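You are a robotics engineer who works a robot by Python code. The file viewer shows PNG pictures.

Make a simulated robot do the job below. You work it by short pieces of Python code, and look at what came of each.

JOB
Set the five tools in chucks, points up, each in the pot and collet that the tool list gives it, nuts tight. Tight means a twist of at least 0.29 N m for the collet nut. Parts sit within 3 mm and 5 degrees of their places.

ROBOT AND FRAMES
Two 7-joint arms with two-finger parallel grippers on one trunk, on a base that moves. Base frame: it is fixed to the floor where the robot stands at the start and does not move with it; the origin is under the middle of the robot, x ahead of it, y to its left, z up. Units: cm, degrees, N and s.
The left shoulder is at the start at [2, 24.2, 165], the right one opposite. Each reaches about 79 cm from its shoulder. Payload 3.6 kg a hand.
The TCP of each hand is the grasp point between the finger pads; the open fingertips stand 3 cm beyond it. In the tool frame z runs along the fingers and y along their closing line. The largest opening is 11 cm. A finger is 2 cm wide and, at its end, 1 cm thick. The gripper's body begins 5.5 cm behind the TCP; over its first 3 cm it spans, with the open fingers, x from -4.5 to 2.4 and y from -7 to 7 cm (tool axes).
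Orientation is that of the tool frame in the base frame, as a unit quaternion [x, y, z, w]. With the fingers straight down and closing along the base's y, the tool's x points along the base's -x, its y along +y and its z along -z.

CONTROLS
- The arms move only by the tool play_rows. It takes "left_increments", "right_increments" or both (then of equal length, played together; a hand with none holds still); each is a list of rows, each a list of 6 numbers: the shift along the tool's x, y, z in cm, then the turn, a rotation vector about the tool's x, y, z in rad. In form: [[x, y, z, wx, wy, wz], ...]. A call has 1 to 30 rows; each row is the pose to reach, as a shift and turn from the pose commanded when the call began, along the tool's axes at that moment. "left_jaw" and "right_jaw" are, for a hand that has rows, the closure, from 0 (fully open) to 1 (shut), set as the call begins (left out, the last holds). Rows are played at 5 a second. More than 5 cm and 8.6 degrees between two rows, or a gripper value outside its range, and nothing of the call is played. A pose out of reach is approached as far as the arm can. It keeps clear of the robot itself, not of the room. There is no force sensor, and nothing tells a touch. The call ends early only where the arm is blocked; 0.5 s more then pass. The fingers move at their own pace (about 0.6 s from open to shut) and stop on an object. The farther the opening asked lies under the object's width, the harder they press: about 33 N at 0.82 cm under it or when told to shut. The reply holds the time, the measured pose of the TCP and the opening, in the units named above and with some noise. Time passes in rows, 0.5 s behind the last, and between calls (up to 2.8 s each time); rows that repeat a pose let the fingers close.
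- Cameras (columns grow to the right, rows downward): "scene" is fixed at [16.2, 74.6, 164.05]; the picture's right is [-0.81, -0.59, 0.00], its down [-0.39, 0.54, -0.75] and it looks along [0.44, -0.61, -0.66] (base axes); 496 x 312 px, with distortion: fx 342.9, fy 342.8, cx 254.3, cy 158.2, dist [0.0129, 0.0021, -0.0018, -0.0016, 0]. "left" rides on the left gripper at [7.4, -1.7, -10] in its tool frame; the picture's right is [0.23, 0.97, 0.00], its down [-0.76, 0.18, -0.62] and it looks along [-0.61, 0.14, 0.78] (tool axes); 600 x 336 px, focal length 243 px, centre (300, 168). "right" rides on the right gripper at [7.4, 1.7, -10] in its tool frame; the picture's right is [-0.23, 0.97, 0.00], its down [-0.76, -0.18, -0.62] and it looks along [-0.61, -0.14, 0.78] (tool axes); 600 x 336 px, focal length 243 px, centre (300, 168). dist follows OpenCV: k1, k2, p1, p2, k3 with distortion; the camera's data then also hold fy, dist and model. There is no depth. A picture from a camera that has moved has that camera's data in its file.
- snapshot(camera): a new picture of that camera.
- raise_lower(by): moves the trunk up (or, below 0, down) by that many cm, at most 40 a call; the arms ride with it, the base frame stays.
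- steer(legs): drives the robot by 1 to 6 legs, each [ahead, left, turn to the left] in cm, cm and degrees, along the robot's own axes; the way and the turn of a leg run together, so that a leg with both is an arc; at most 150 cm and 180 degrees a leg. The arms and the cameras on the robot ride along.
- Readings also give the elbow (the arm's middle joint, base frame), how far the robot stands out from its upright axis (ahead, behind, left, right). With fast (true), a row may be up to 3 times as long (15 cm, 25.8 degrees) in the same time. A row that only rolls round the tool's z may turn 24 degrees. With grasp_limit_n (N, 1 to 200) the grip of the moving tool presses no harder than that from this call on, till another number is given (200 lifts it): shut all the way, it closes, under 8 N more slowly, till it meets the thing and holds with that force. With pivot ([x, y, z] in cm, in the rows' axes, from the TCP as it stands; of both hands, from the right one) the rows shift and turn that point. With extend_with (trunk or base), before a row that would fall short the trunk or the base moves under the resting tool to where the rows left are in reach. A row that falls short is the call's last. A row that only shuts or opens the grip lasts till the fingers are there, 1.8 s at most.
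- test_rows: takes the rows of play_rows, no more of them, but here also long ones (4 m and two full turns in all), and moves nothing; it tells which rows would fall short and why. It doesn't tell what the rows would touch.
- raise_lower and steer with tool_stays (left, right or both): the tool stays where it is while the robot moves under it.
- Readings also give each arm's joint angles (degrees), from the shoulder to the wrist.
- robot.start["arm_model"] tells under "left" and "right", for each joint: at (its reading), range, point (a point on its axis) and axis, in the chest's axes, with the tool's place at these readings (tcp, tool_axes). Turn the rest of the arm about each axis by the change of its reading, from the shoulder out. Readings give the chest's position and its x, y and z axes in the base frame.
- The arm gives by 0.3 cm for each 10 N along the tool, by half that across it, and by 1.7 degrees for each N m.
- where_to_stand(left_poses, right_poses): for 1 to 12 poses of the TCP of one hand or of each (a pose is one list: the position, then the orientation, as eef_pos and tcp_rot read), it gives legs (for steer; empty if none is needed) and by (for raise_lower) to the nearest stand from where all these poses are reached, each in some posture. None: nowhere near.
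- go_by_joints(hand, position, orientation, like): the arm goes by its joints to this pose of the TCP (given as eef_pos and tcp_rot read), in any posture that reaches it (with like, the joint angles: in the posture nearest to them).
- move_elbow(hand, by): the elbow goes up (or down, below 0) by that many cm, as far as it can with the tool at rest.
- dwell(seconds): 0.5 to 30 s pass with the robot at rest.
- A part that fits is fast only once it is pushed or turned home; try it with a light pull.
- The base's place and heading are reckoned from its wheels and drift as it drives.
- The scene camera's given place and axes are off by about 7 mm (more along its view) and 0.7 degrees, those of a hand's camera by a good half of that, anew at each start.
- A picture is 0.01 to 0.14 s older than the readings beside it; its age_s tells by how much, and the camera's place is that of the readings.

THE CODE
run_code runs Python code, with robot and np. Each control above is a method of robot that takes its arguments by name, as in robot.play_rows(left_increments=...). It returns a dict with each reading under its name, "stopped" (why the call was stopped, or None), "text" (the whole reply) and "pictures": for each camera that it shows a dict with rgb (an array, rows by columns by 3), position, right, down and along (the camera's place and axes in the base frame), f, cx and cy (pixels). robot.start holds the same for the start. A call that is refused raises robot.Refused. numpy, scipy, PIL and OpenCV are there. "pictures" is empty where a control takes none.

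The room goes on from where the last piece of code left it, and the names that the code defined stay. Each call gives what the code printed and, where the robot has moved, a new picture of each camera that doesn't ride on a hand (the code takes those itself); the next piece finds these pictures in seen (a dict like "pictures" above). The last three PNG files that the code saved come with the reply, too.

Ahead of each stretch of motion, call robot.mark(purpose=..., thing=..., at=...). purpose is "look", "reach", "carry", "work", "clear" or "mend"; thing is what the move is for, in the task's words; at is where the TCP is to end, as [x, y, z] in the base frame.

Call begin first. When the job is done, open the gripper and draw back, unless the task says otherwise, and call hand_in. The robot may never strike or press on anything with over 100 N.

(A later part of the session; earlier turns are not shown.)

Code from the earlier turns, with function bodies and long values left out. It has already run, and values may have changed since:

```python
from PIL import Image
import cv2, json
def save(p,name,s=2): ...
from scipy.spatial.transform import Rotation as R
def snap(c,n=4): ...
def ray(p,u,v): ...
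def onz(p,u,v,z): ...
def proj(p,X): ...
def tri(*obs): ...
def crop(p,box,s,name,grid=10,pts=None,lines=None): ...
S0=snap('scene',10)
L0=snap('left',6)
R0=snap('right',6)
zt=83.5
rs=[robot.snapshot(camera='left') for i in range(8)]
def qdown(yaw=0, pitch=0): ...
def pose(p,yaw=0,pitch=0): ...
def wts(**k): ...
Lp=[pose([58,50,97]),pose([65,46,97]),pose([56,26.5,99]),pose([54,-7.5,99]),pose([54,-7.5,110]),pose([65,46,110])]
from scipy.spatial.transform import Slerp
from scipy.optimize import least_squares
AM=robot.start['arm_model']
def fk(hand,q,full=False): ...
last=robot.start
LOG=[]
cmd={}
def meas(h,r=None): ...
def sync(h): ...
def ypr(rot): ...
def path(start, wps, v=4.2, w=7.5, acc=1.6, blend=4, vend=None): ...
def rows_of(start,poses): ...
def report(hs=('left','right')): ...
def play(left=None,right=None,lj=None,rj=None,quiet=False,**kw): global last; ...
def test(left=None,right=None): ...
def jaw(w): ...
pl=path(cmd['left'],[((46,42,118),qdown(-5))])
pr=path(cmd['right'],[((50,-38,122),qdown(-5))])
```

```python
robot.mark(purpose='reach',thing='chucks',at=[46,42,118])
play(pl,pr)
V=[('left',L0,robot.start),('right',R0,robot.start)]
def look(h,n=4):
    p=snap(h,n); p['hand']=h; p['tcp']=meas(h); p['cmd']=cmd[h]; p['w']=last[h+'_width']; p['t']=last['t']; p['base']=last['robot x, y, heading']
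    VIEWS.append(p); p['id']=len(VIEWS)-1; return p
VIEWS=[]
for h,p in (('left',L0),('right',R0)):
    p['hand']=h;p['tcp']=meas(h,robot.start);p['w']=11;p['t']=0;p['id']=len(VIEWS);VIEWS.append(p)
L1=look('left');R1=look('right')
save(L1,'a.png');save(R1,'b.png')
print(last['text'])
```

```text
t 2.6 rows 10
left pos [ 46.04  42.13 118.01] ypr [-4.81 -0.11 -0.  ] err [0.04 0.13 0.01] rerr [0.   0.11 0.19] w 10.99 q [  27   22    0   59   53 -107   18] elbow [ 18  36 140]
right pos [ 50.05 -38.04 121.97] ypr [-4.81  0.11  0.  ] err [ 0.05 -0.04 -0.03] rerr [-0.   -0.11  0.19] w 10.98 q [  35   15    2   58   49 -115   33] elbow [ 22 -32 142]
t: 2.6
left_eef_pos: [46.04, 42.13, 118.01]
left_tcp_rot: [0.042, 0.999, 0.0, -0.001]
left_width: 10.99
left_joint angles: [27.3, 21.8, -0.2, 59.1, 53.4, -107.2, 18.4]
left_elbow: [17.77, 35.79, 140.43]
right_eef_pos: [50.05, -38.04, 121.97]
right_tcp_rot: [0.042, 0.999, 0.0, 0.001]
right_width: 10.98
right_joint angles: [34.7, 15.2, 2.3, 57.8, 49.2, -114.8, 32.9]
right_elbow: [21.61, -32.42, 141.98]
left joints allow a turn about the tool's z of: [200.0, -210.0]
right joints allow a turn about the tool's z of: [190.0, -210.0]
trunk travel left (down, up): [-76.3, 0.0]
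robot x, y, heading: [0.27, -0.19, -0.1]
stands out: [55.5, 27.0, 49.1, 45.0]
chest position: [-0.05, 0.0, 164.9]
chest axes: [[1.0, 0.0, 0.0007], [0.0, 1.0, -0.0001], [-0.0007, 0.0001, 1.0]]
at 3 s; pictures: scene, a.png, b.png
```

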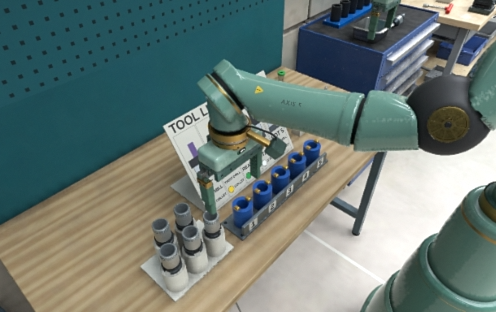

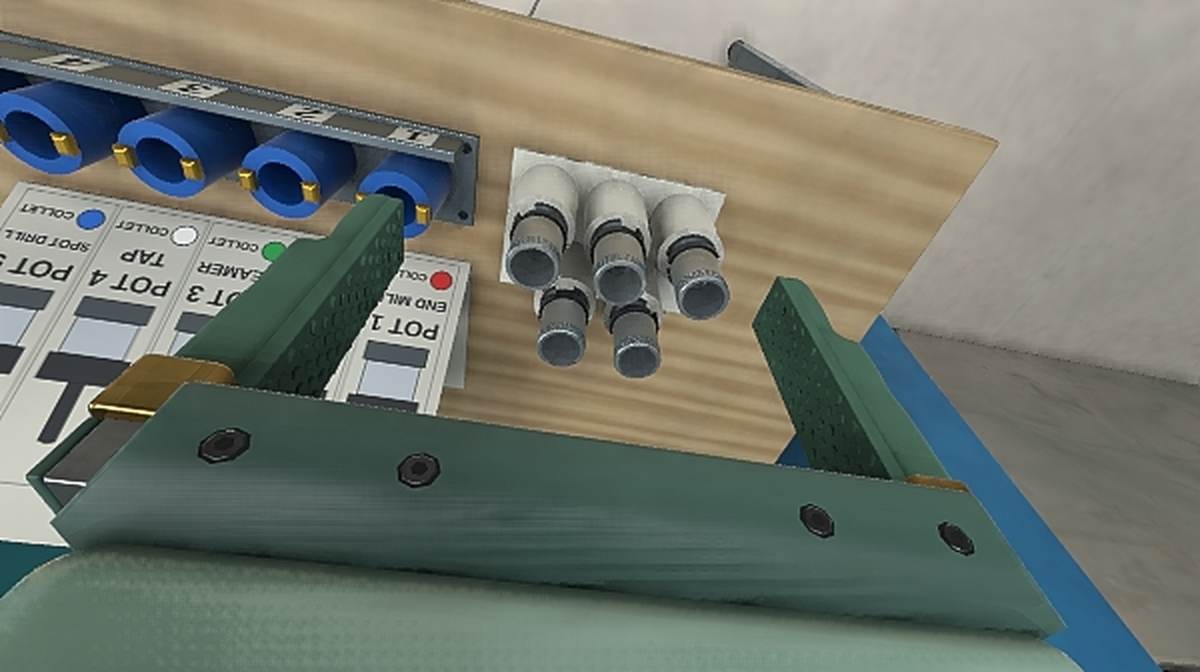

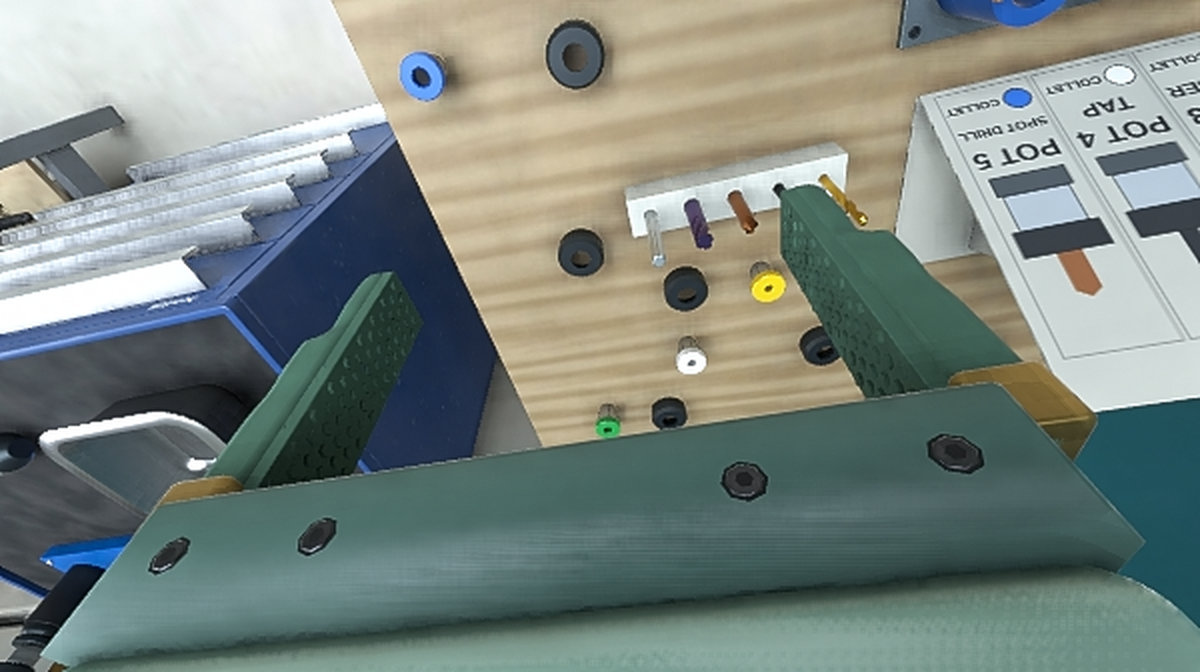

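```python
robot.mark(purpose='reach',thing='chucks',at=[46,42,118])
last=robot.raise_lower(by=-40,tool_stays='both'); print(last['text']); report()
S1=snap('scene',4); save(S1,'a.png',3)
```

```text
t: 5.0
left_eef_pos: [46.0, 41.92, 117.94]
left_tcp_rot: [0.042, 0.999, 0.0, 0.0]
left_width: 10.99
left_joint angles: [29.8, 19.5, 9.4, 79.6, 72.0, -146.8, 41.0]
left_elbow: [19.1, 34.96, 128.95]
left hand out of reach, approached as far as the arm can: row 1
right_eef_pos: [50.11, -37.95, 122.1]
right_tcp_rot: [0.042, 0.999, 0.0, 0.001]
right_width: 10.98
right_joint angles: [40.6, 7.7, 16.0, 75.1, 61.4, -155.4, 51.9]
right_elbow: [24.24, -29.06, 131.47]
trunk travel left (down, up): [-63.9, 12.4]
robot x, y, heading: [0.27, -0.19, -0.1]
stands out: [56.0, 27.0, 49.1, 45.0]
chest position: [0.1, -0.05, 152.78]
chest axes: [[1.0, 0.0, -0.0039], [0.0, 1.0, -0.0001], [0.0039, 0.0001, 1.0]]
left pos [ 46.    41.92 117.94] ypr [-4.81 -0.    0.  ] err [ 0.   -0.08 -0.06] rerr [0.   0.   0.19] w 10.99 q [  30   20    9   80   72 -147   41] elbow [ 19  35 129]
right pos [ 50.11 -37.95 122.1 ] ypr [-4.81  0.11  0.  ] err [0.11 0.05 0.1 ] rerr [-0.   -0.11  0.19] w 10.98 q [  41    8   16   75   61 -155   52] elbow [ 24 -29 131]
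at 5 s; pictures: scene, a.png
```

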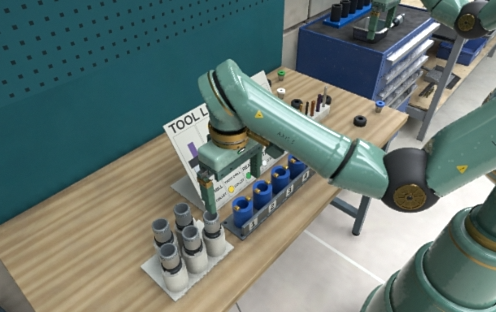

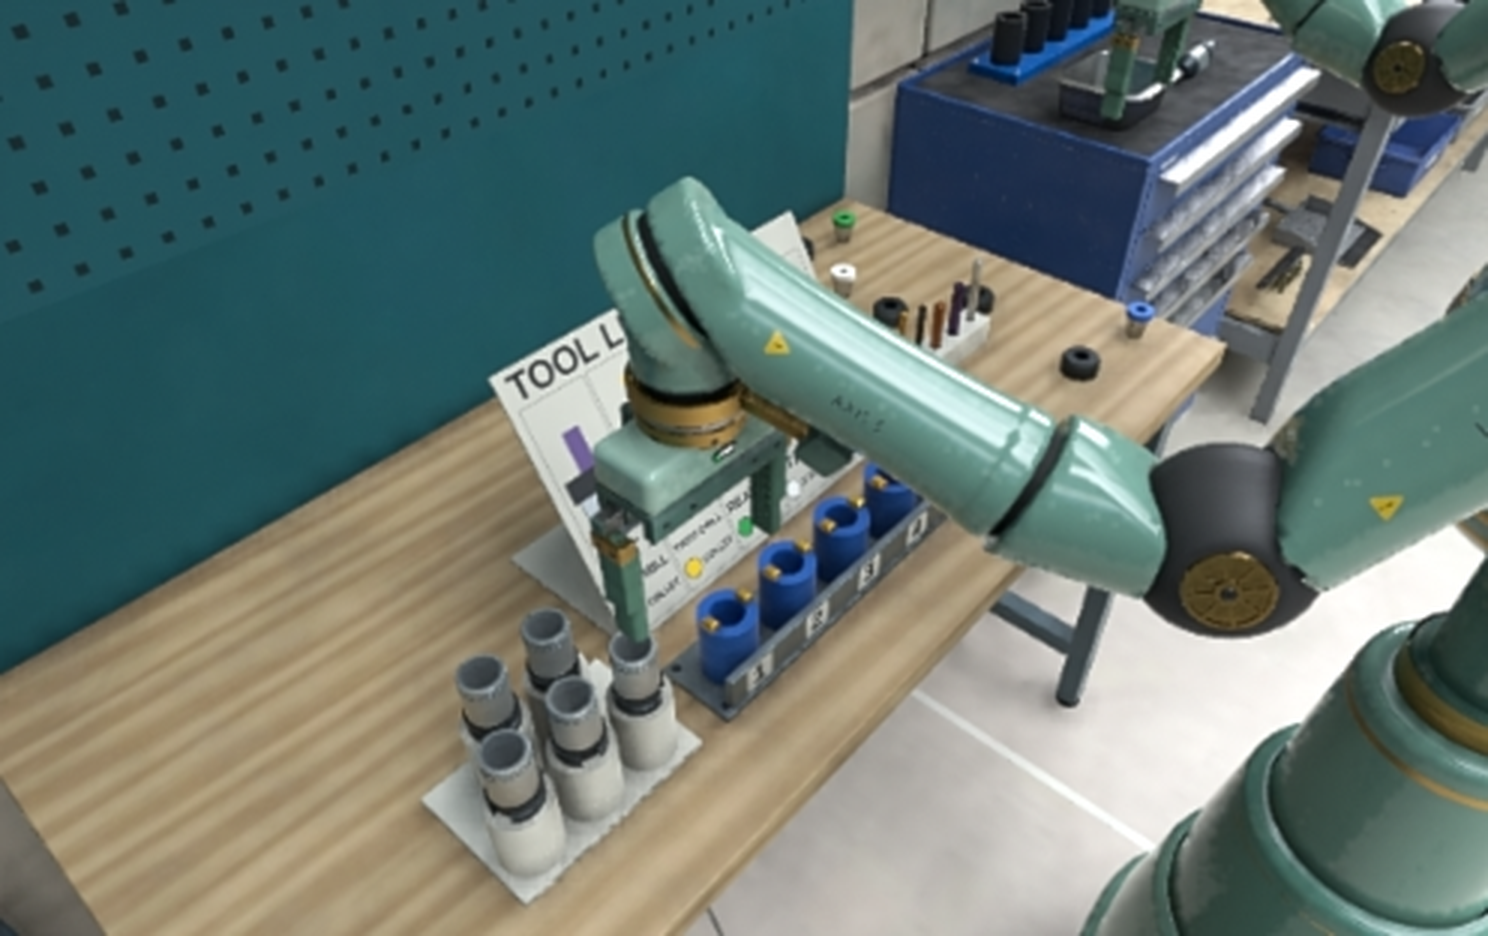

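```python
for uv in [(1480,560),(1445,615),(1395,628),(1350,665),(1315,703),(1270,735),(1200,812),(1160,845),(1110,885),(1087,930)]:
    o,d=ray(S1,uv[0]/3-.5,uv[1]/3-.5); t=-(o[:2]@d[:2])/(d[:2]@d[:2]); X=o+t*d; print(uv,X,np.linalg.norm(X[:2]).round(1))
def ik(hand,p,rot,chest=(0,0,152.8),head=0,q0=None,margin=8):
    Rc=R.from_euler('z',head,degrees=True); pl=Rc.inv().apply(np.array(p,float)-chest); Ol=(Rc.inv()*rot).as_matrix()
    rg=np.array(AM[hand]['range'],float); rg[:,0]+=margin; rg[:,1]-=margin; rg[3,0]=12
    if q0 is None: q0=np.array(last[hand+'_joint angles'])
    q0=np.clip(q0,rg[:,0]+.1,rg[:,1]-.1)
    def f(q):
        P,O=fk(hand,q); return np.r_[P-pl,20*R.from_matrix(O@Ol.T).as_rotvec(),0.002*(q-q0)]
    s=least_squares(f,q0,bounds=(rg[:,0],rg[:,1]),max_nfev=60)
    el=Rc.apply(fk(hand,s.x,True)[2][3])+chest
    return s.x,np.linalg.norm(s.fun[:6]),el
for cz in (150,140,135,130,125):
    print('chest z',cz)
    for p in [(65,46,97),(65,46,112),(57,37,112),(56,26.5,98),(55,9,112),(54,-7.5,98),(54,-7.5,112)]:
        q,e,el=ik('left',p,qdown(-5),(15,8,cz)); print('  ',p,q.round().astype(int),round(e,2),el.round())
```

```text
(1480, 560) [  4.49  -0.7  107.85] 4.5
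(1445, 615) [  4.4   -0.69 101.66] 4.5
(1395, 628) [ 6.79 -0.85 98.25] 6.8
(1350, 665) [ 8.17 -0.87 92.32] 8.2
(1315, 703) [ 8.99 -0.86 86.18] 9.0
(1270, 735) [10.88 -0.77 79.64] 10.9
(1200, 812) [13.1  -0.54 63.79] 13.1
(1160, 845) [15.12 -0.22 55.17] 15.1
(1110, 885) [18.06  0.45 43.46] 18.1
(1087, 930) [18.32  0.52 31.25] 18.3
chest z 150
   (65, 46, 97) [ 49  15 -15  12  44 -72   2] 0.14 [ 42.  39. 132.]
   (65, 46, 112) [  35   18    0   66   61 -128   34] 0.0 [ 37.  42. 128.]
   (57, 37, 112) [  19    5    4   96   68 -153   56] 0.0 [ 30.  35. 122.]
   (56, 26.5, 98) [  16    5  -18   74   43 -107   45] 0.0 [ 28.  34. 121.]
   (55, 9, 112) [  22  -15  -27   84   54 -144   81] 0.0 [ 31.  23. 123.]
   (54, -7.5, 98) [ 47 -15 -90  44  70 -72  82] 4.77 [ 38.  21. 130.]
   (54, -7.5, 112) [ 62 -15 -90  58  92 -94  98] 1.71 [ 43.  21. 136.]
chest z 140
   (65, 46, 97) [  35   18   -4   57   55 -113   26] 0.0 [ 36.  42. 117.]
   (65, 46, 112) [  42   26   -8   76   95 -156   63] 0.0 [ 38.  45. 121.]
   (57, 37, 112) [  36   40  -31  105  114 -147   91] 0.0 [ 34.  51. 122.]
   (56, 26.5, 98) [  16    0  -11   93   56 -139   59] 0.0 [ 28.  32. 111.]
   (55, 9, 112) [  51    6  -57   93  110 -149  123] 0.0 [ 42.  33. 121.]
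   (54, -7.5, 98) [ 58 -15 -90  54  85 -89  93] 2.33 [ 42.  21. 124.]
   (54, -7.5, 112) [  76  -15  -90   64  109 -104  107] 0.82 [ 45.  21. 133.]
chest z 135
   (65, 46, 97) [  35   18    0   66   61 -128   34] 0.0 [ 37.  42. 113.]
   (65, 46, 112) [  50   36  -23   79  113 -156   74] 0.0 [ 38.  50. 120.]
   (57, 37, 112) [  48   47  -40  107  125 -146   97] 0.0 [ 35.  54. 121.]
   (56, 26.5, 98) [  21    8  -19   99   83 -156   84] 0.0 [ 30.  36. 107.]
   (55, 9, 112) [  63   10  -65   95  120 -144  127] 0.0 [ 45.  35. 122.]
   (54, -7.5, 98) [ 64 -15 -90  58  93 -96  99] 1.58 [ 43.  21. 122.]
   (54, -7.5, 112) [  84  -15  -90   65  117 -107  109] 0.65 [ 46.  21. 132.]
chest z 130
   (65, 46, 97) [  38   16    4   72   68 -145   43] 0.0 [ 38.  41. 108.]
   (65, 46, 112) [  60   43  -36   79  125 -154   79] 0.0 [ 39.  52. 120.]
   (57, 37, 112) [  60   51  -48  107  135 -146  101] 0.0 [ 37.  55. 121.]
   (56, 26.5, 98) [  34   25  -37  104  105 -151  101] 0.0 [ 35.  44. 107.]
   (55, 9, 112) [  73   11  -68   96  129 -141  129] 0.0 [ 47.  35. 122.]
   (54, -7.5, 98) [  70  -15  -90   62  102 -101  104] 1.08 [ 45.  21. 120.]
   (54, -7.5, 112) [  91  -15  -90   66  126 -108  111] 0.61 [ 46.  21. 131.]
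chest z 125
   (65, 46, 97) [  42   26   -8   76   95 -156   63] 0.0 [ 38.  45. 106.]
   (65, 46, 112) [  71   46  -46   78  135 -155   83] 0.0 [ 39.  53. 120.]
   (57, 37, 112) [  73   52  -56  106  144 -147  104] 0.0 [ 37.  55. 120.]
   (56, 26.5, 98) [  47   33  -48  107  117 -146  108] 0.0 [ 38.  47. 108.]
   (55, 9, 112) [  83   11  -71   95  138 -139  129] 0.0 [ 48.  36. 122.]
   (54, -7.5, 98) [  78  -15  -90   64  110 -104  107] 0.77 [ 46.  21. 119.]
   (54, -7.5, 112) [  99  -15  -90   65  134 -110  111] 0.7 [ 46.  21. 130.]
at 5 s; pictures: none, as the robot has not moved
```

```python
crop(L1,(235,65,375,200),9,'a.png')
crop(L1,(0,10,245,160),6,'b.png')
crop(R1,(270,60,460,230),7,'c.png')
```

```text
at 5 s; pictures: a.png, b.png, c.png
```

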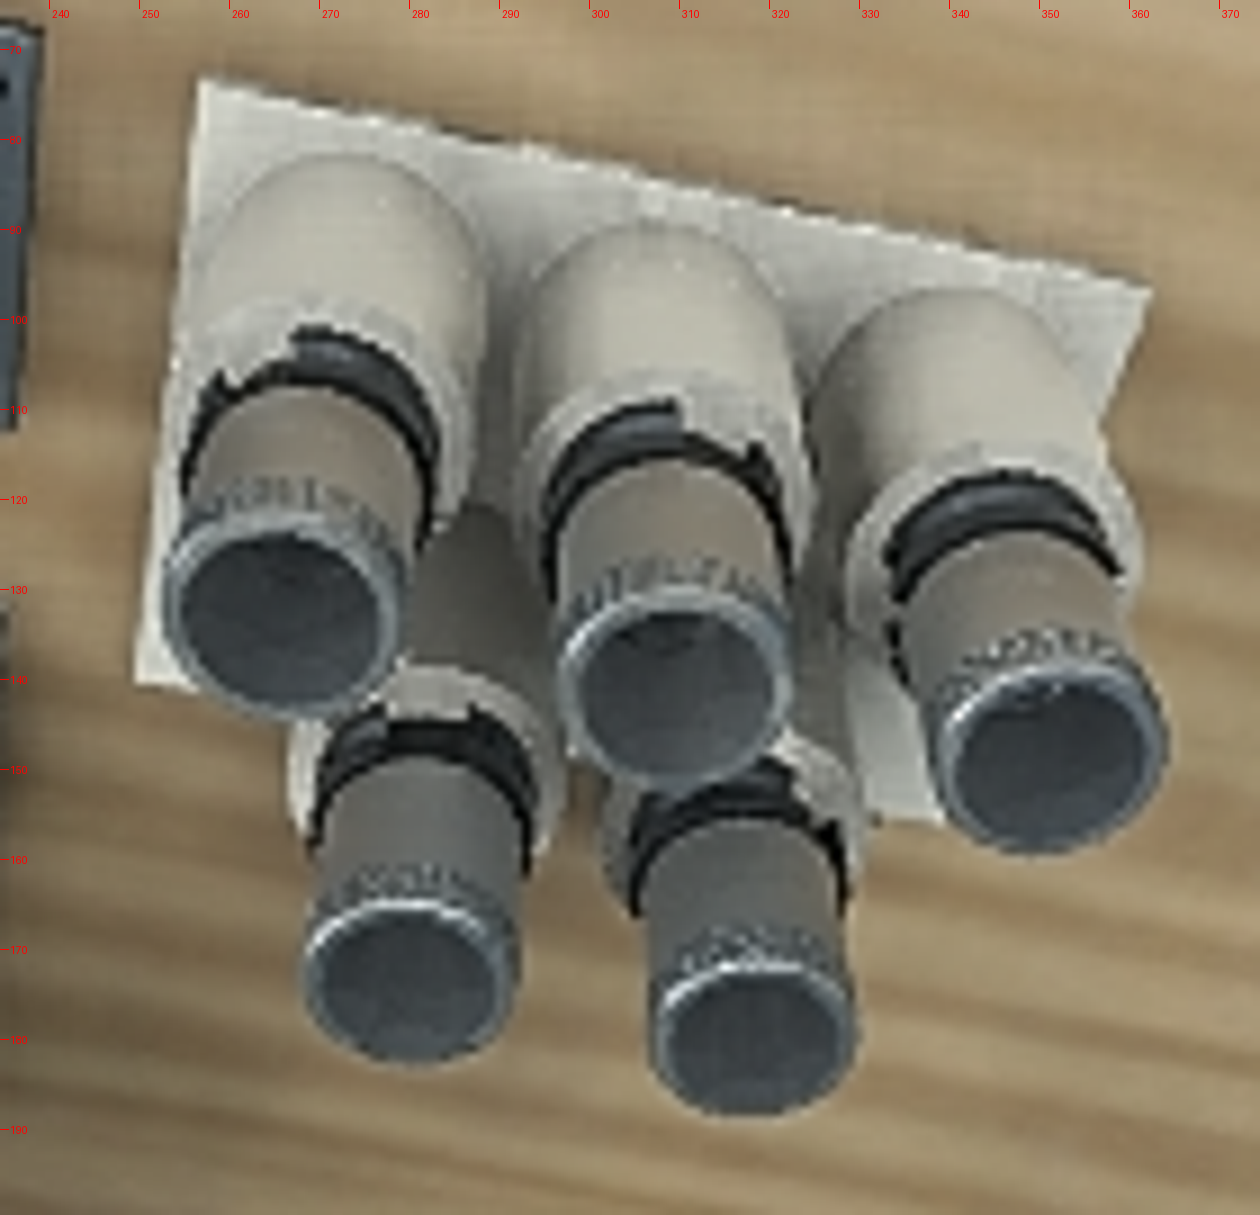

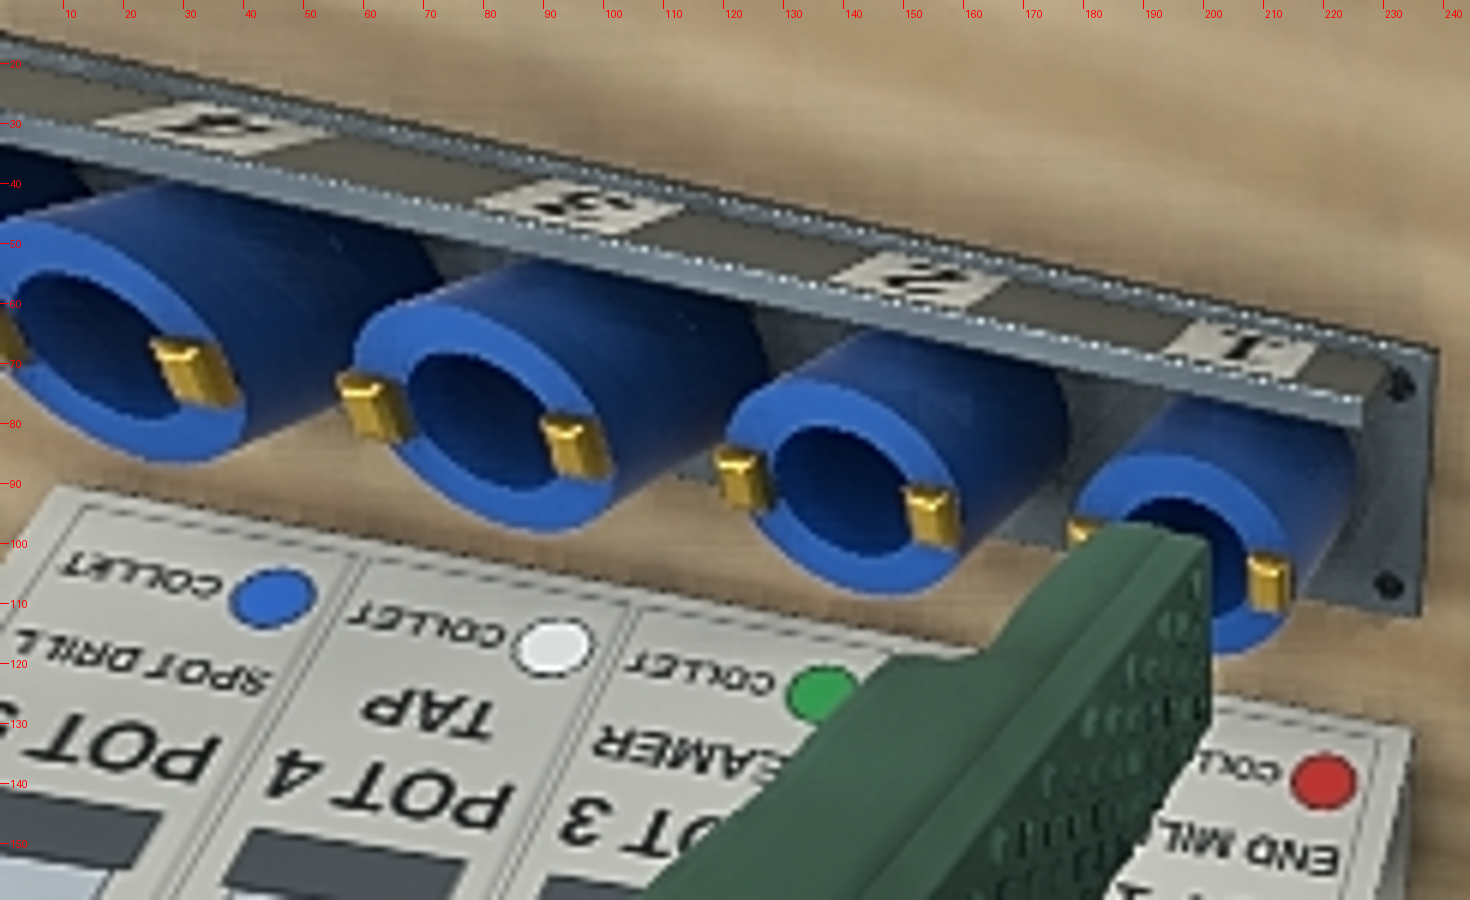

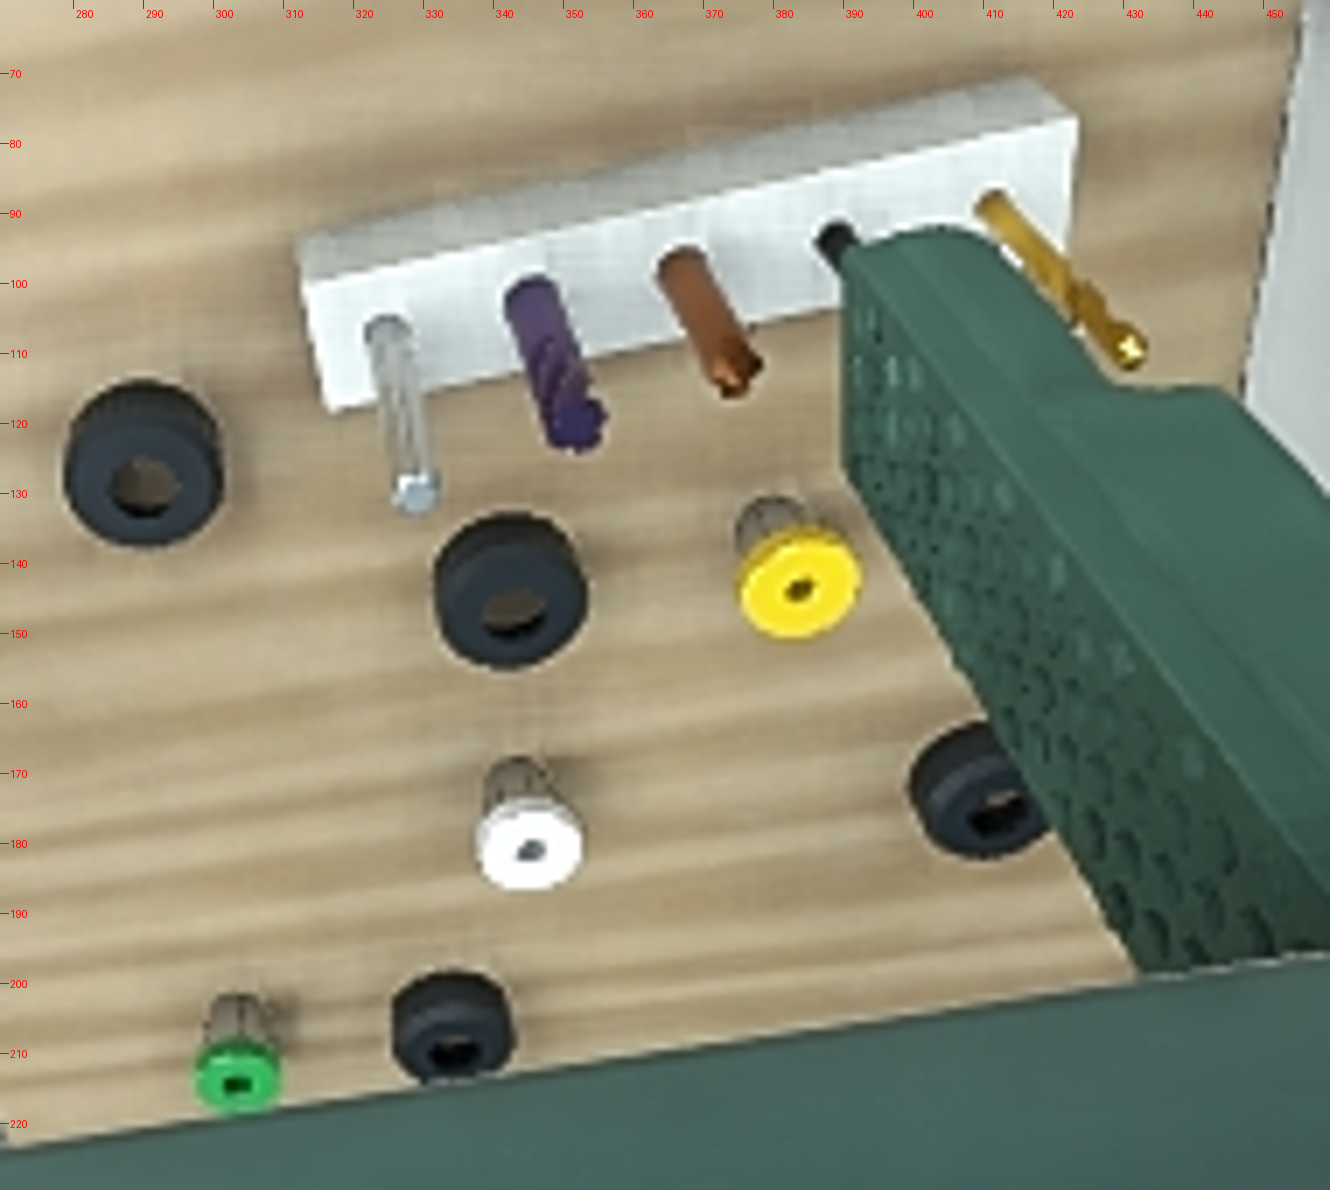

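```python
lib=r'''
from scipy.ndimage import map_coordinates, gaussian_filter
from scipy.sparse import lil_matrix
PAR={};PRI={}
def setp(k,v,sig=None,mu=None):
    PAR[k]=np.atleast_1d(np.array(v,float)).copy()
    if sig is not None: PRI[k]=(PAR[k].copy() if mu is None else np.atleast_1d(np.array(mu,float)),np.ones(len(PAR[k]))*np.array(sig,float))
def rv(w):
    t=np.sqrt(w[0]*w[0]+w[1]*w[1]+w[2]*w[2]); K=np.array([[0,-w[2],w[1]],[w[2],0,-w[0]],[-w[1],w[0],0]])
    if t<1e-9: return np.eye(3)+K
    return np.eye(3)+np.sin(t)/t*K+(1-np.cos(t))/t/t*K@K
def rz(a):
    a=np.radians(a);return np.array([[np.cos(a),-np.sin(a),0],[np.sin(a),np.cos(a),0],[0,0,1]])
STAND=0; STC={0:np.zeros(3)}
def reg(p):
    M=np.array([p['right'],p['down'],p['along']]).T; U,_,Vt=np.linalg.svd(M); p['M']=U@Vt
    p.setdefault('stand',STAND if p['hand']!='scene' else 0)
    if p['hand']!='scene': setp('v%d'%p['id'],np.zeros(6),[.06]*3+[.04]*3)
def w_from_odo(X,s,Q=None):
    Q=Q or PAR
    if s==0: return np.array(X,float)
    a=Q['s%d'%s]; return (np.array(X)-STC[s])@rz(a[2]).T+STC[s]+np.array([a[0],a[1],0])
def odo(X,s=None):
    s=STAND if s is None else s
    if s==0: return np.array(X,float)
    a=PAR['s%d'%s]; return (np.array(X)-STC[s]-np.array([a[0],a[1],0]))@rz(a[2])+STC[s]
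def campose(p,Q=None):
    Q=Q or PAR
    c=Q['cam_'+p['hand']]; M=p['M']; o=p['position']+M@c[3:6]; M2=M@rv(np.radians(c[:3]))
    if p['hand']!='scene':
        v=Q['v%d'%p['id']]; Rv=rv(np.radians(v[:3])); t=p['tcp'][0]
        o=t+Rv@(o-t)+v[3:]; M2=Rv@M2
        s=p['stand']
        if s: o=w_from_odo(o,s,Q); M2=rz(Q['s%d'%s][2])@M2
    return o,M2
def pr_(p,X,cp=None):
    o,M=cp or campose(p); c=(np.atleast_2d(X)-o)@M; x=c[:,0]/c[:,2];y=c[:,1]/c[:,2]
    if 'dist' in p:
        k1,k2,p1,p2,k3=p['dist']; r2=x*x+y*y; f=1+k1*r2+k2*r2*r2
        x,y=x*f+2*p1*x*y+p2*(r2+2*x*x), y*f+p1*(r2+2*y*y)+2*p2*x*y
    return np.stack([p['cx']-.5+p['f']*x,p['cy']-.5+p.get('fy',p['f'])*y],1)
def rays_(p,uv,cp=None):
    o,M=cp or campose(p); uv=np.atleast_2d(np.array(uv,float))+.5
    if 'dist' in p:
        K=np.array([[p['f'],0,p['cx']],[0,p['fy'],p['cy']],[0,0,1]]); xy=cv2.undistortPoints(uv[:,None,:],K,np.array(p['dist']))[:,0]
    else: xy=(uv-[p['cx'],p['cy']])/p['f']
    return o,np.c_[xy,np.ones(len(xy))]@M.T
def onz_(p,uv,z,cp=None):
    o,d=rays_(p,uv,cp); X=o+d*((z-o[2])/d[:,2])[:,None]; return X[0] if np.ndim(uv)==1 else X
def tri_(*obs):
    A=np.zeros((3,3));b=np.zeros(3)
    for p,uv in obs:
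        o,d=rays_(p,uv);d=d[0]/np.linalg.norm(d[0]);M=np.eye(3)-np.outer(d,d);A+=M;b+=M@o
    return np.linalg.solve(A+1e-9*np.eye(3),b)
def circ(c,r,a):
    a=np.radians(a); return np.array(c)+r*np.stack([np.cos(a),np.sin(a),0*a],1)
def circ_res(p,uv,c,r,cp):
    X=onz_(p,uv,c[2],cp); d=X[:,:2]-c[:2]; a=np.degrees(np.arctan2(d[:,1],d[:,0]))
    q=pr_(p,circ(c,r,a),cp); t=pr_(p,circ(c,r,a+1),cp)-q; t/=np.linalg.norm(t,axis=1)[:,None]
    e=uv-q; return e[:,0]*t[:,1]-e[:,1]*t[:,0]
def gripmask(p):
    a=cv2.GaussianBlur(p['rgb'],(3,3),0); h=cv2.cvtColor(a,cv2.COLOR_RGB2HSV)
    m=((h[...,0]>52)&(h[...,0]<88)&(h[...,1]>45)&(h[...,1]<135)&(h[...,2]<170)).astype(np.uint8)
    m=cv2.morphologyEx(m,cv2.MORPH_OPEN,np.ones((5,5),np.uint8)); m=cv2.morphologyEx(m,cv2.MORPH_CLOSE,np.ones((5,5),np.uint8))
    n,lab,st,_=cv2.connectedComponentsWithStats(m); m=np.isin(lab,[i for i in range(1,n) if st[i,4]>1500]).astype(np.uint8)
    return cv2.dilate(m,np.ones((5,5),np.uint8))>0
def edges_along(p,q,nrm,k=2.5,wt=(1,1,1),sign=0,thr=6,mask=True):
    # q: image points, nrm: unit normals; sign +1: brighter along nrm
    if mask and 'mask' not in p: p['mask']=gripmask(p) if p['hand']!='scene' else np.zeros(p['rgb'].shape[:2],bool)
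    s=np.arange(-k-1,k+1.001,.125); pts=q[:,None]+s[None,:,None]*nrm[:,None]
    if wt is None:
        pf=np.stack([map_coordinates(p['rgb'][...,c].astype(float),[pts[...,1],pts[...,0]],order=1,mode='nearest') for c in range(3)],-1)
        g=np.linalg.norm(pf[:,8:]-pf[:,:-8],axis=2)/1.732
    else:
        I=p['rgb'].astype(float)@np.array(wt,float)/np.abs(wt).sum()
        pf=map_coordinates(I,[pts[...,1],pts[...,0]],order=1,mode='nearest'); g=pf[:,8:]-pf[:,:-8]; g=g*sign if sign else np.abs(g)
    sm=s[4:-4]; out=[];H,W=p['rgb'].shape[:2]
    for i in range(len(q)):
        j=4+np.argmax(g[i,4:-4])
        if g[i,j]<thr or j<=4 or j>=len(sm)-5: continue
        lo=j;hi=j
        while lo>0 and g[i,lo-1]>.5*g[i,j] and j-lo<10: lo-=1
        while hi<len(sm)-1 and g[i,hi+1]>.5*g[i,j] and hi-j<10: hi+=1
        w=g[i,lo:hi+1]-.5*g[i,j]; x=q[i]+nrm[i]*(w@sm[lo:hi+1])/w.sum()
        if not(1<x[0]<W-2 and 1<x[1]<H-2): continue
        if mask and p['mask'][int(round(x[1])),int(round(x[0]))]: continue
        out.append(x)
    return np.array(out).reshape(-1,2)
def circ_edges(p,c,r,ang=None,**kw):
    ang=np.arange(0,360,7.5) if ang is None else np.array(ang,float)
    q=pr_(p,circ(c,r,ang)); t=pr_(p,circ(c,r,ang+1))-q; n=np.c_[t[:,1],-t[:,0]]; n/=np.linalg.norm(n,axis=1)[:,None]
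    n*=np.sign(np.sum(n*(q-pr_(p,c)),1))[:,None]
    return edges_along(p,q,n,**kw)
def fit_circle(p,c,r,fixr=False,ks=(3.5,2,1.5),**kw):
    c=np.array(c,float);cp=campose(p)
    for k in ks:
        e=circ_edges(p,c,r,k=k,**kw)
        if len(e)<6: return None
        r0=r
        s=least_squares(lambda x:np.r_[circ_res(p,e,np.r_[x[:2],c[2]],x[2],cp),(x[2]-r0)*(1e3 if fixr else 1)],np.r_[c[:2],r],loss='soft_l1',f_scale=.3)
        c=np.r_[s.x[:2],c[2]];r=s.x[2]
    res=s.fun[:-1]; keep=np.abs(res)<max(.45,2.5*np.median(np.abs(res))*1.48)
    return c,r,e[keep],float(np.sqrt(np.mean(res[keep]**2)))
OBS={}  # key -> (deps, fun)
def vdeps(p): return ['cam_'+p['hand']]+(['v%d'%p['id']] if p['hand']!='scene' else [])+(['s%d'%p['stand']] if p['stand'] else [])
def add_pt(p,name,uv,sig=.6):
    uv=np.array(uv,float); OBS[(p['id'],name)]=(vdeps(p)+[name],lambda Q:(pr_(p,Q[name],campose(p,Q))[0]-uv)/sig)
def add_circ(p,xy,zk,rk,e,sig=.3,dz=0):
    n=len(e); s=sig*max(1,np.sqrt(n/10))
    OBS[(p['id'],xy,rk)]=(vdeps(p)+[xy,zk,rk],lambda Q:circ_res(p,e,np.r_[Q[xy],Q[zk]+dz],Q[rk][0],campose(p,Q))/s)
COV={}
def solve(free=None,it=6,verbose=True):
    obs=list(OBS.items())
    keys=sorted({d for k,(ds,f) in obs for d in ds}) if free is None else list(free)
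    obs=[(k,o) for k,o in obs if set(o[0])&set(keys)]
    ix={};n=0
    for k in keys: ix[k]=n;n+=len(PAR[k])
    for _ in range(it):
        H=np.eye(n)*1e-6;g=np.zeros(n)
        for k in keys:
            if k in PRI:
                mu,sg=PRI[k];i=ix[k]+np.arange(len(mu));H[i,i]+=1/sg**2;g[i]+=(PAR[k]-mu)/sg**2
        for key,(ds,f) in obs:
            r0=f(PAR);J=[];I=[]
            for d in dict.fromkeys(ds):
                if d not in ix: continue
                for j in range(len(PAR[d])):
                    PAR[d][j]+=1e-4;J.append((f(PAR)-r0)/1e-4);PAR[d][j]-=1e-4;I.append(ix[d]+j)
            J=np.array(J).T;w=1/np.sqrt(1+(r0/2)**2);H[np.ix_(I,I)]+=J.T@(J*w[:,None]);g[I]+=J.T@(w*r0)
        dx=-np.linalg.solve(H,g)
        for k in keys: PAR[k]+=dx[ix[k]:ix[k]+len(PAR[k])]
        if np.abs(dx).max()<2e-3: break
    C=np.sqrt(np.diag(np.linalg.inv(H)))
    for k in keys: COV[k]=C[ix[k]:ix[k]+len(PAR[k])]
    if verbose:
        rs=[(float(np.sqrt(np.mean(f(PAR)**2))),key) for key,(ds,f) in obs]; rs.sort(key=lambda a:-a[0])
        print('rms',np.round(np.sqrt(np.mean([a**2 for a,b in rs])),2),'worst',[(round(a,1),b) for a,b in rs[:5]])
def show(*ks):
    for k in ks: print(' ',k,np.round(PAR[k],3).tolist(),'+-',np.round(COV.get(k,0*PAR[k]),3).tolist())
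'''
exec(lib)
for h in('left','right'): setp('cam_'+h,np.zeros(6),[.3]*3+[.25]*3)
setp('cam_scene',np.zeros(6),[.5]*3+[.5,.5,1])
S0['hand']='scene';S0['id']=-1;S1['hand']='scene';S1['id']=-2
for p in VIEWS+[S0,S1]: reg(p)
def blob(p,uv,rad=4.):
    # centre of a round patch, by an ellipse fit of its edge
    c=np.array(uv,float);a=np.radians(np.arange(0,360,10));n=np.c_[np.cos(a),np.sin(a)]
    im=p['rgb'].astype(float);x0,y0=int(round(c[0])),int(round(c[1]));k=int(rad*1.9+2)
    sub=im[y0-k:y0+k+1,x0-k:x0+k+1];sub=cv2.resize(sub,None,fx=8,fy=8,interpolation=cv2.INTER_LINEAR)
    col=im[y0-1:y0+2,x0-1:x0+2].mean((0,1));d=np.linalg.norm(sub-col,axis=2)
    th=np.median(np.r_[d[0],d[-1],d[:,0],d[:,-1]])*.5
    n_,lab=cv2.connectedComponents((d<th).astype(np.uint8));m=lab==lab[8*k+4,8*k+4];yy,xx=np.nonzero(m)
    return np.array([(xx.mean()+.5)/8-.5+x0-k,(yy.mean()+.5)/8-.5+y0-k])
dots={'dred':[(L0,(324,208.5)),(R0,(535.5,169.3)),(S0,(212,203.5)),(L1,(220,139.6))],
'dyel':[(L0,(287,201)),(S0,(230.7,189))],
'dgrn':[(L0,(248.2,192.8)),(S0,(248,175.2))],
'dwht':[(L0,(206.8,183.9)),(R0,(415,182)),(L1,(91.7,117.3)),(R1,(559.5,37))],
'dblu':[(R0,(377.3,186)),(S0,(278.5,150.7)),(L1,(45,109)),(R1,(508,48.5))]}
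for k,l in dots.items():
    ob=[(p,blob(p,uv,2.5 if p is S0 else 6)) for p,uv in l]; print(k,[b.round(1).tolist() for a,b in ob])
    setp(k,tri_(*ob))
    for p,uv in ob: add_pt(p,k,uv,.3)
man={'drilltip':[(L0,(17,207.7)),(S0,(300.7,104)),(R1,(431,109.3))],
'whitetop':[(L0,(9,226.3)),(S0,(280.5,89.8)),(R1,(345.4,181))],
'yeltop':[(S0,(284,106.5)),(R1,(383.7,143.7))],'grntop':[(S0,(281,72)),(R1,(303.3,214.4))],
'blutop':[(R0,(126.7,167.5)),(R1,(210.7,38)),(S1,(379.3,103.5))],
'drillbase':[(L0,(63,170.3)),(R0,(304.2,206)),(S0,(298.5,124)),(R1,(411.3,89))],
'blockc':[(L0,(74.7,164.6)),(R0,(312.5,199.3)),(R1,(423.5,76.3))],
'blockd':[(R0,(223.3,207.2)),(R1,(313,100))],
'rackA':[(L1,(362.5,96.7)),(L0,(467,181)),(S0,(174.8,301))],
'rackB':[(L1,(249.4,140.3)),(L0,(346.7,206.7)),(S0,(198.5,219))],
'rackC':[(L1,(256.7,73)),(S0,(233.3,246.3))],
'screwA':[(L1,(231,107)),(S0,(225,222.3))],'screwB':[(L1,(232.7,73.7)),(S0,(241.3,234.8))],
'screwC':[(R0,(335,160.3)),(R1,(457,15.5))]}
for k,l in man.items():
    setp(k,tri_(*l))
    for p,uv in l: add_pt(p,k,uv,.6)
solve(); show('cam_left','cam_right','cam_scene',*dots,*man)
```

```text
dred [[323.9, 208.7], [535.2, 169.5], [212.2, 203.6], [220.1, 139.9]]
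dyel [[287.3, 201.0], [230.9, 188.7]]
dgrn [[248.3, 192.8], [248.1, 175.1]]
dwht [[206.8, 184.1], [413.6, 185.7], [91.9, 117.4], [559.4, 36.9]]
dblu [[377.1, 186.1], [278.6, 150.9], [44.9, 109.2], [508.3, 48.5]]
rms 1.12 worst [(7.7, (1, 'dwht')), (0.9, (1, 'dblu')), (0.8, (1, 'drillbase')), (0.6, (-1, 'dblu')), (0.6, (3, 'dwht'))]
  cam_left [0.134, -0.118, 0.368, -0.136, -0.155, -0.285] +- [0.24, 0.186, 0.125, 0.206, 0.209, 0.195]
  cam_right [-0.234, -0.022, -0.155, 0.187, 0.16, 0.263] +- [0.199, 0.195, 0.132, 0.199, 0.209, 0.193]
  cam_scene [-0.214, -0.569, -0.302, -0.199, 0.274, -0.738] +- [0.208, 0.204, 0.224, 0.391, 0.402, 0.437]
  dred [66.877, 28.386, 85.159] +- [0.239, 0.242, 0.264]
  dyel [66.262, 20.306, 85.18] +- [0.264, 0.244, 0.282]
  dgrn [65.585, 12.268, 85.233] +- [0.273, 0.241, 0.287]
  dwht [65.096, 4.163, 85.156] +- [0.242, 0.233, 0.232]
  dblu [64.403, -3.831, 85.205] +- [0.242, 0.233, 0.232]
  drilltip [66.228, -20.665, 95.16] +- [0.239, 0.222, 0.238]
  whitetop [85.623, -37.271, 86.583] +- [0.346, 0.283, 0.34]
  yeltop [77.126, -27.036, 86.595] +- [0.338, 0.26, 0.373]
  grntop [94.557, -51.142, 86.545] +- [0.537, 0.371, 0.502]
  blutop [46.75, -52.63, 86.543] +- [0.259, 0.266, 0.35]
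  drillbase [66.321, -20.658, 86.085] +- [0.259, 0.232, 0.259]
  blockc [64.618, -18.35, 85.903] +- [0.256, 0.23, 0.255]
  blockd [62.896, -39.32, 85.607] +- [0.314, 0.25, 0.397]
  rackA [54.851, 55.542, 82.837] +- [0.277, 0.271, 0.346]
  rackB [67.577, 34.02, 82.914] +- [0.297, 0.26, 0.346]
  rackC [53.027, 35.243, 83.186] +- [0.335, 0.279, 0.665]
  screwA [60.16, 30.458, 83.37] +- [0.459, 0.347, 0.805]
  screwB [53.715, 30.946, 83.163] +- [0.365, 0.324, 0.757]
  screwC [56.911, -11.81, 83.011] +- [0.265, 0.249, 0.324]
at 5 s; pictures: none, as the robot has not moved
```

```python
add_pt(R0,'dwht',(415,182),.6)
def eqz(name,ks,sig=.02): OBS[('eq',name)]=(list(ks),lambda Q:np.diff([Q[k][2] for k in ks])/sig)
eqz('dots',list(dots));eqz('col',['whitetop','yeltop','grntop','blutop']);eqz('scr',['screwA','screwB','screwC']);eqz('blk',['blockc','blockd','drillbase'],.05);eqz('rack',['rackA','rackB','rackC'])
solve()
setp('potz',90.8);setp('potri',1.6);setp('potro',2.65)
pot0={1:(56.5,26.6),2:(55.8,18.1),3:(55.1,9.7),4:(54.4,1.2),5:(53.8,-7.3)}
for i,c in pot0.items(): setp('pot%d'%i,c)
BL=(0.3,0.7,1)
def overlay(p,box,s,name,circs=(),pts=None):
    return crop(p,box,s,name,lines=[pr_(p,circ(c,r,np.arange(0,361,6))) for c,r in circs],pts=pts)
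def obs_pot(p,i,ks=(3.5,2,1.5)):
    c=np.r_[PAR['pot%d'%i],PAR['potz']]
    ang=[a for a in range(0,360,6) if abs((a+4.7-90+90)%180-90)>32]
    f=fit_circle(p,c,PAR['potri'][0],ks=ks,wt=BL,sign=1,ang=ang,thr=8)
    if f and len(f[2])>=14:
        add_circ(p,'pot%d'%i,'potz','potri',f[2]); print(p['id'],i,f[0],round(f[1],3),len(f[2]),round(f[3],2)); return f[2]
    return np.zeros((0,2))
E={}
for p,l in ((L0,(1,2,3,5)),(R0,(1,2,5)),(L1,(2,3,4)),(S0,(1,2,3,4))):
    E[p['id']]=np.vstack([obs_pot(p,i,ks=(3.5,2,1.5) if p is not S0 else (2,1.5)) for i in l])
OBS[('eq','row')]=(['pot%d'%i for i in range(1,6)],lambda Q:np.diff([Q['pot%d'%i] for i in range(1,6)],2,axis=0).ravel()/.02)
solve(); show('cam_left','cam_right','cam_scene','potz','potri',*['pot%d'%i for i in range(1,6)])
pc=lambda:[(np.r_[PAR['pot%d'%i],PAR['potz']],r) for i in range(1,6) for r in (PAR['potri'][0],PAR['potro'][0])]
overlay(L0,(70,110,380,215),5,'a.png',pc(),E[0]); overlay(L1,(0,40,230,125),6,'b.png',pc(),E[2])
crop(L0,(80,190,520,300),3,'c.png')
```

```text
rms 0.28 worst [(0.7, (-2, 'blutop')), (0.7, (1, 'blockd')), (0.5, (-1, 'drillbase')), (0.5, (-1, 'rackC')), (0.5, (1, 'blutop'))]
0 1 [56.32 26.58 90.8 ] 1.701 38 0.13
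0 2 [55.65 18.15 90.8 ] 1.716 38 0.14
0 3 [54.98  9.66 90.8 ] 1.71 38 0.13
0 5 [53.64 -7.3  90.8 ] 1.72 32 0.1
1 1 [56.39 26.46 90.8 ] 1.699 34 0.13
1 2 [55.72 17.97 90.8 ] 1.716 36 0.13
1 5 [53.65 -7.62 90.8 ] 1.723 38 0.11
2 2 [55.8  18.43 90.8 ] 1.727 38 0.12
2 3 [55.13  9.89 90.8 ] 1.723 38 0.14
2 4 [54.44  1.37 90.8 ] 1.727 37 0.15
-1 1 [56.47 26.97 90.8 ] 1.665 38 0.13
-1 2 [55.78 18.39 90.8 ] 1.655 38 0.12
-1 3 [55.09  9.79 90.8 ] 1.647 38 0.1
-1 4 [54.37  1.19 90.8 ] 1.624 34 0.11
rms 0.28 worst [(0.7, (1, 'blockd')), (0.7, (-2, 'blutop')), (0.6, (-1, 'drillbase')), (0.6, (-1, 'drilltip')), (0.6, (-1, 'rackC'))]
  cam_left [0.224, 0.041, 0.469, -0.05, -0.059, -0.323] +- [0.164, 0.119, 0.097, 0.187, 0.18, 0.182]
  cam_right [-0.235, 0.164, -0.165, 0.086, 0.12, 0.333] +- [0.17, 0.136, 0.102, 0.182, 0.187, 0.182]
  cam_scene [-0.247, -0.657, -0.262, -0.212, 0.381, -1.005] +- [0.165, 0.162, 0.164, 0.32, 0.31, 0.344]
  potz [90.446] +- [0.198]
  potri [1.729] +- [0.007]
  pot1 [56.673, 26.849] +- [0.202, 0.193]
  pot2 [55.983, 18.262] +- [0.197, 0.187]
  pot3 [55.293, 9.671] +- [0.195, 0.183]
  pot4 [54.602, 1.079] +- [0.194, 0.182]
  pot5 [53.912, -7.514] +- [0.194, 0.183]
at 5 s; pictures: a.png, b.png, c.png
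```

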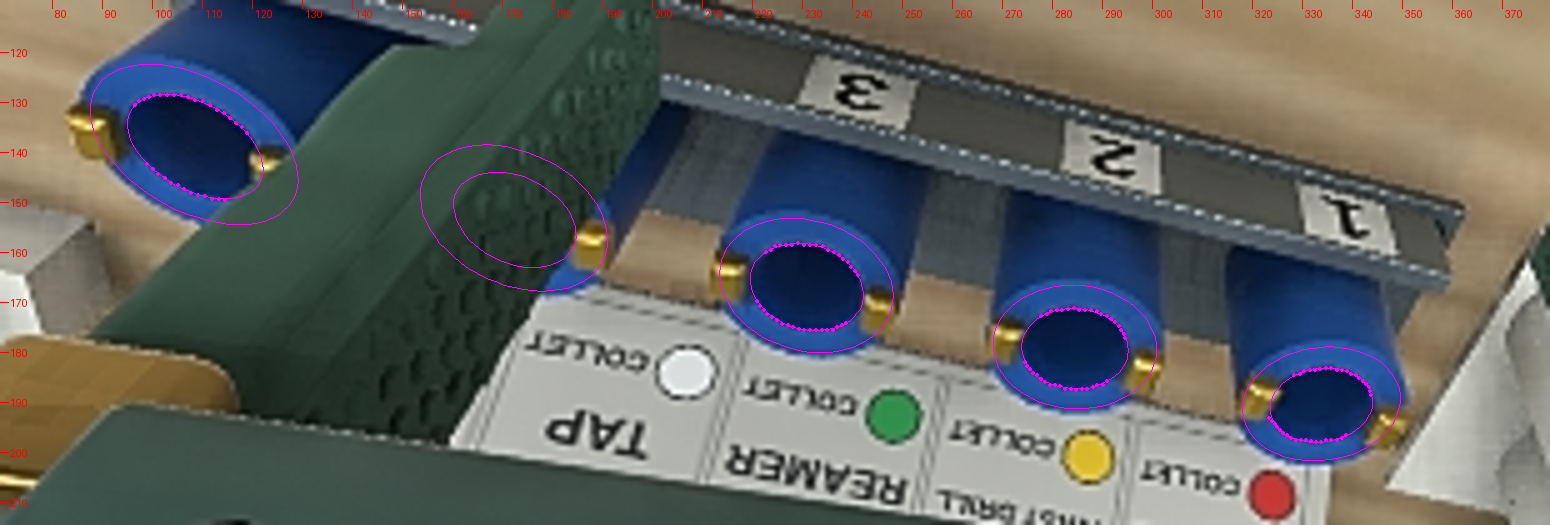

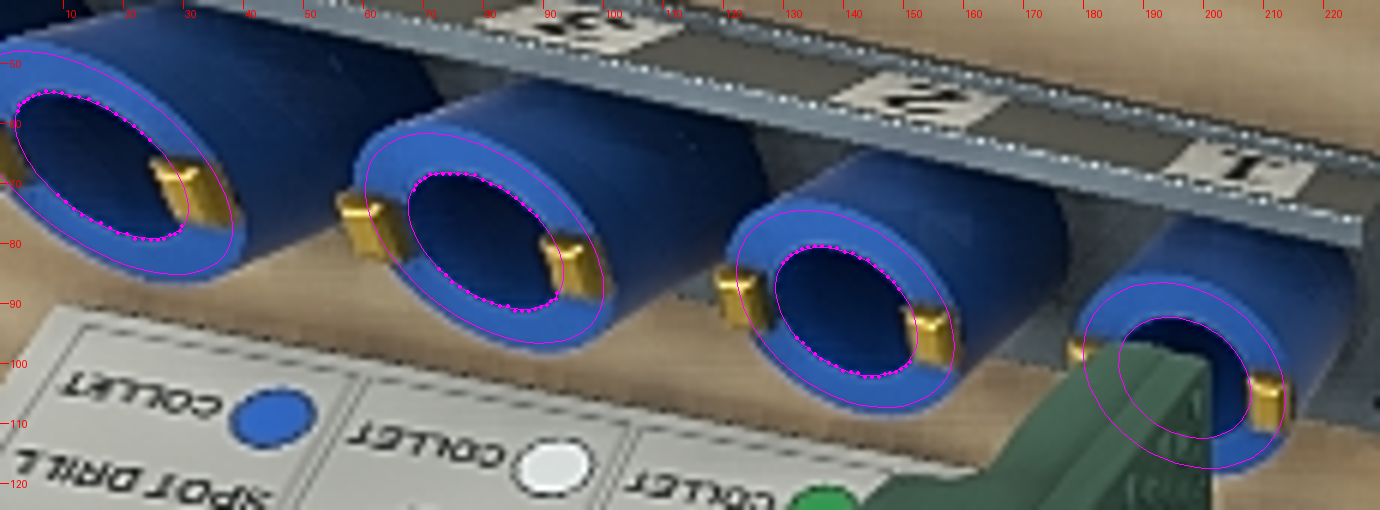

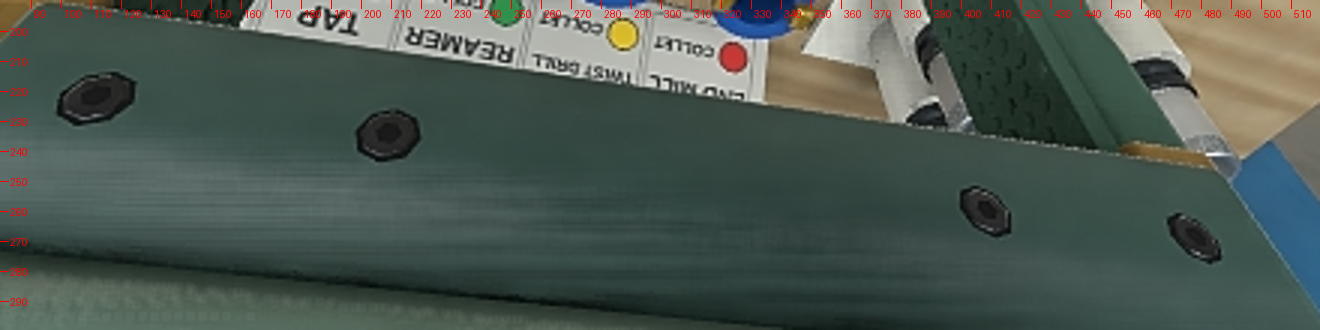

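```python
for p in VIEWS:
    t,r=p['tcp']; print(p['hand'],r.inv().apply(p['position']-t).round(3),np.round(r.inv().as_matrix()@p['M'],4).T.tolist())
def tile(ims,name,cols=2):
    w=max(i.width for i in ims);h=max(i.height for i in ims);rows=(len(ims)+cols-1)//cols
    T=Image.new('RGB',(w*cols,h*rows))
    for k,i in enumerate(ims): T.paste(i,((k%cols)*w,(k//cols)*h))
    T.save(name)
def boost(p,g=2.):
    q=dict(p);q['rgb']=np.clip(p['rgb'].astype(float)*g,0,255).astype(np.uint8);return q
scr={'left':[(111,222),(209,235),(408,260),(478,268)],'right':[(84,277),(158,268),(372,240),(478,226)]}
tile([crop(boost(p),(u-16,v-14,u+16,v+14),11,None,5) for p in (L0,R0) for u,v in scr[p['hand']]],'a.png',4)
tile([crop(boost(L0,1.5),(150,85,230,165),8,None),crop(boost(L0,1.5),(360,125,440,205),8,None),crop(boost(R0,1.5),(150,125,230,205),8,None),crop(boost(R0,1.5),(370,80,450,160),8,None)],'b.png')
```

```text
left [ 7.28 -1.79 -9.91] [[0.2247, 0.9744, -0.0014], [-0.7624, 0.1749, -0.6231], [-0.6069, 0.1411, 0.7822]]
right [  7.36   1.71 -10.09] [[-0.2259, 0.9742, 0.0005], [-0.763, -0.1766, -0.6219], [-0.6057, -0.1408, 0.7831]]
left [  7.4   -1.74 -10.03] [[0.2255, 0.9742, -0.0008], [-0.7619, 0.1759, -0.6233], [-0.6071, 0.1412, 0.7819]]
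right [  7.59   1.72 -10.1 ] [[-0.226, 0.9741, 0.0005], [-0.7607, -0.1761, -0.6247], [-0.6085, -0.1416, 0.7808]]
at 5 s; pictures: a.png, b.png
```

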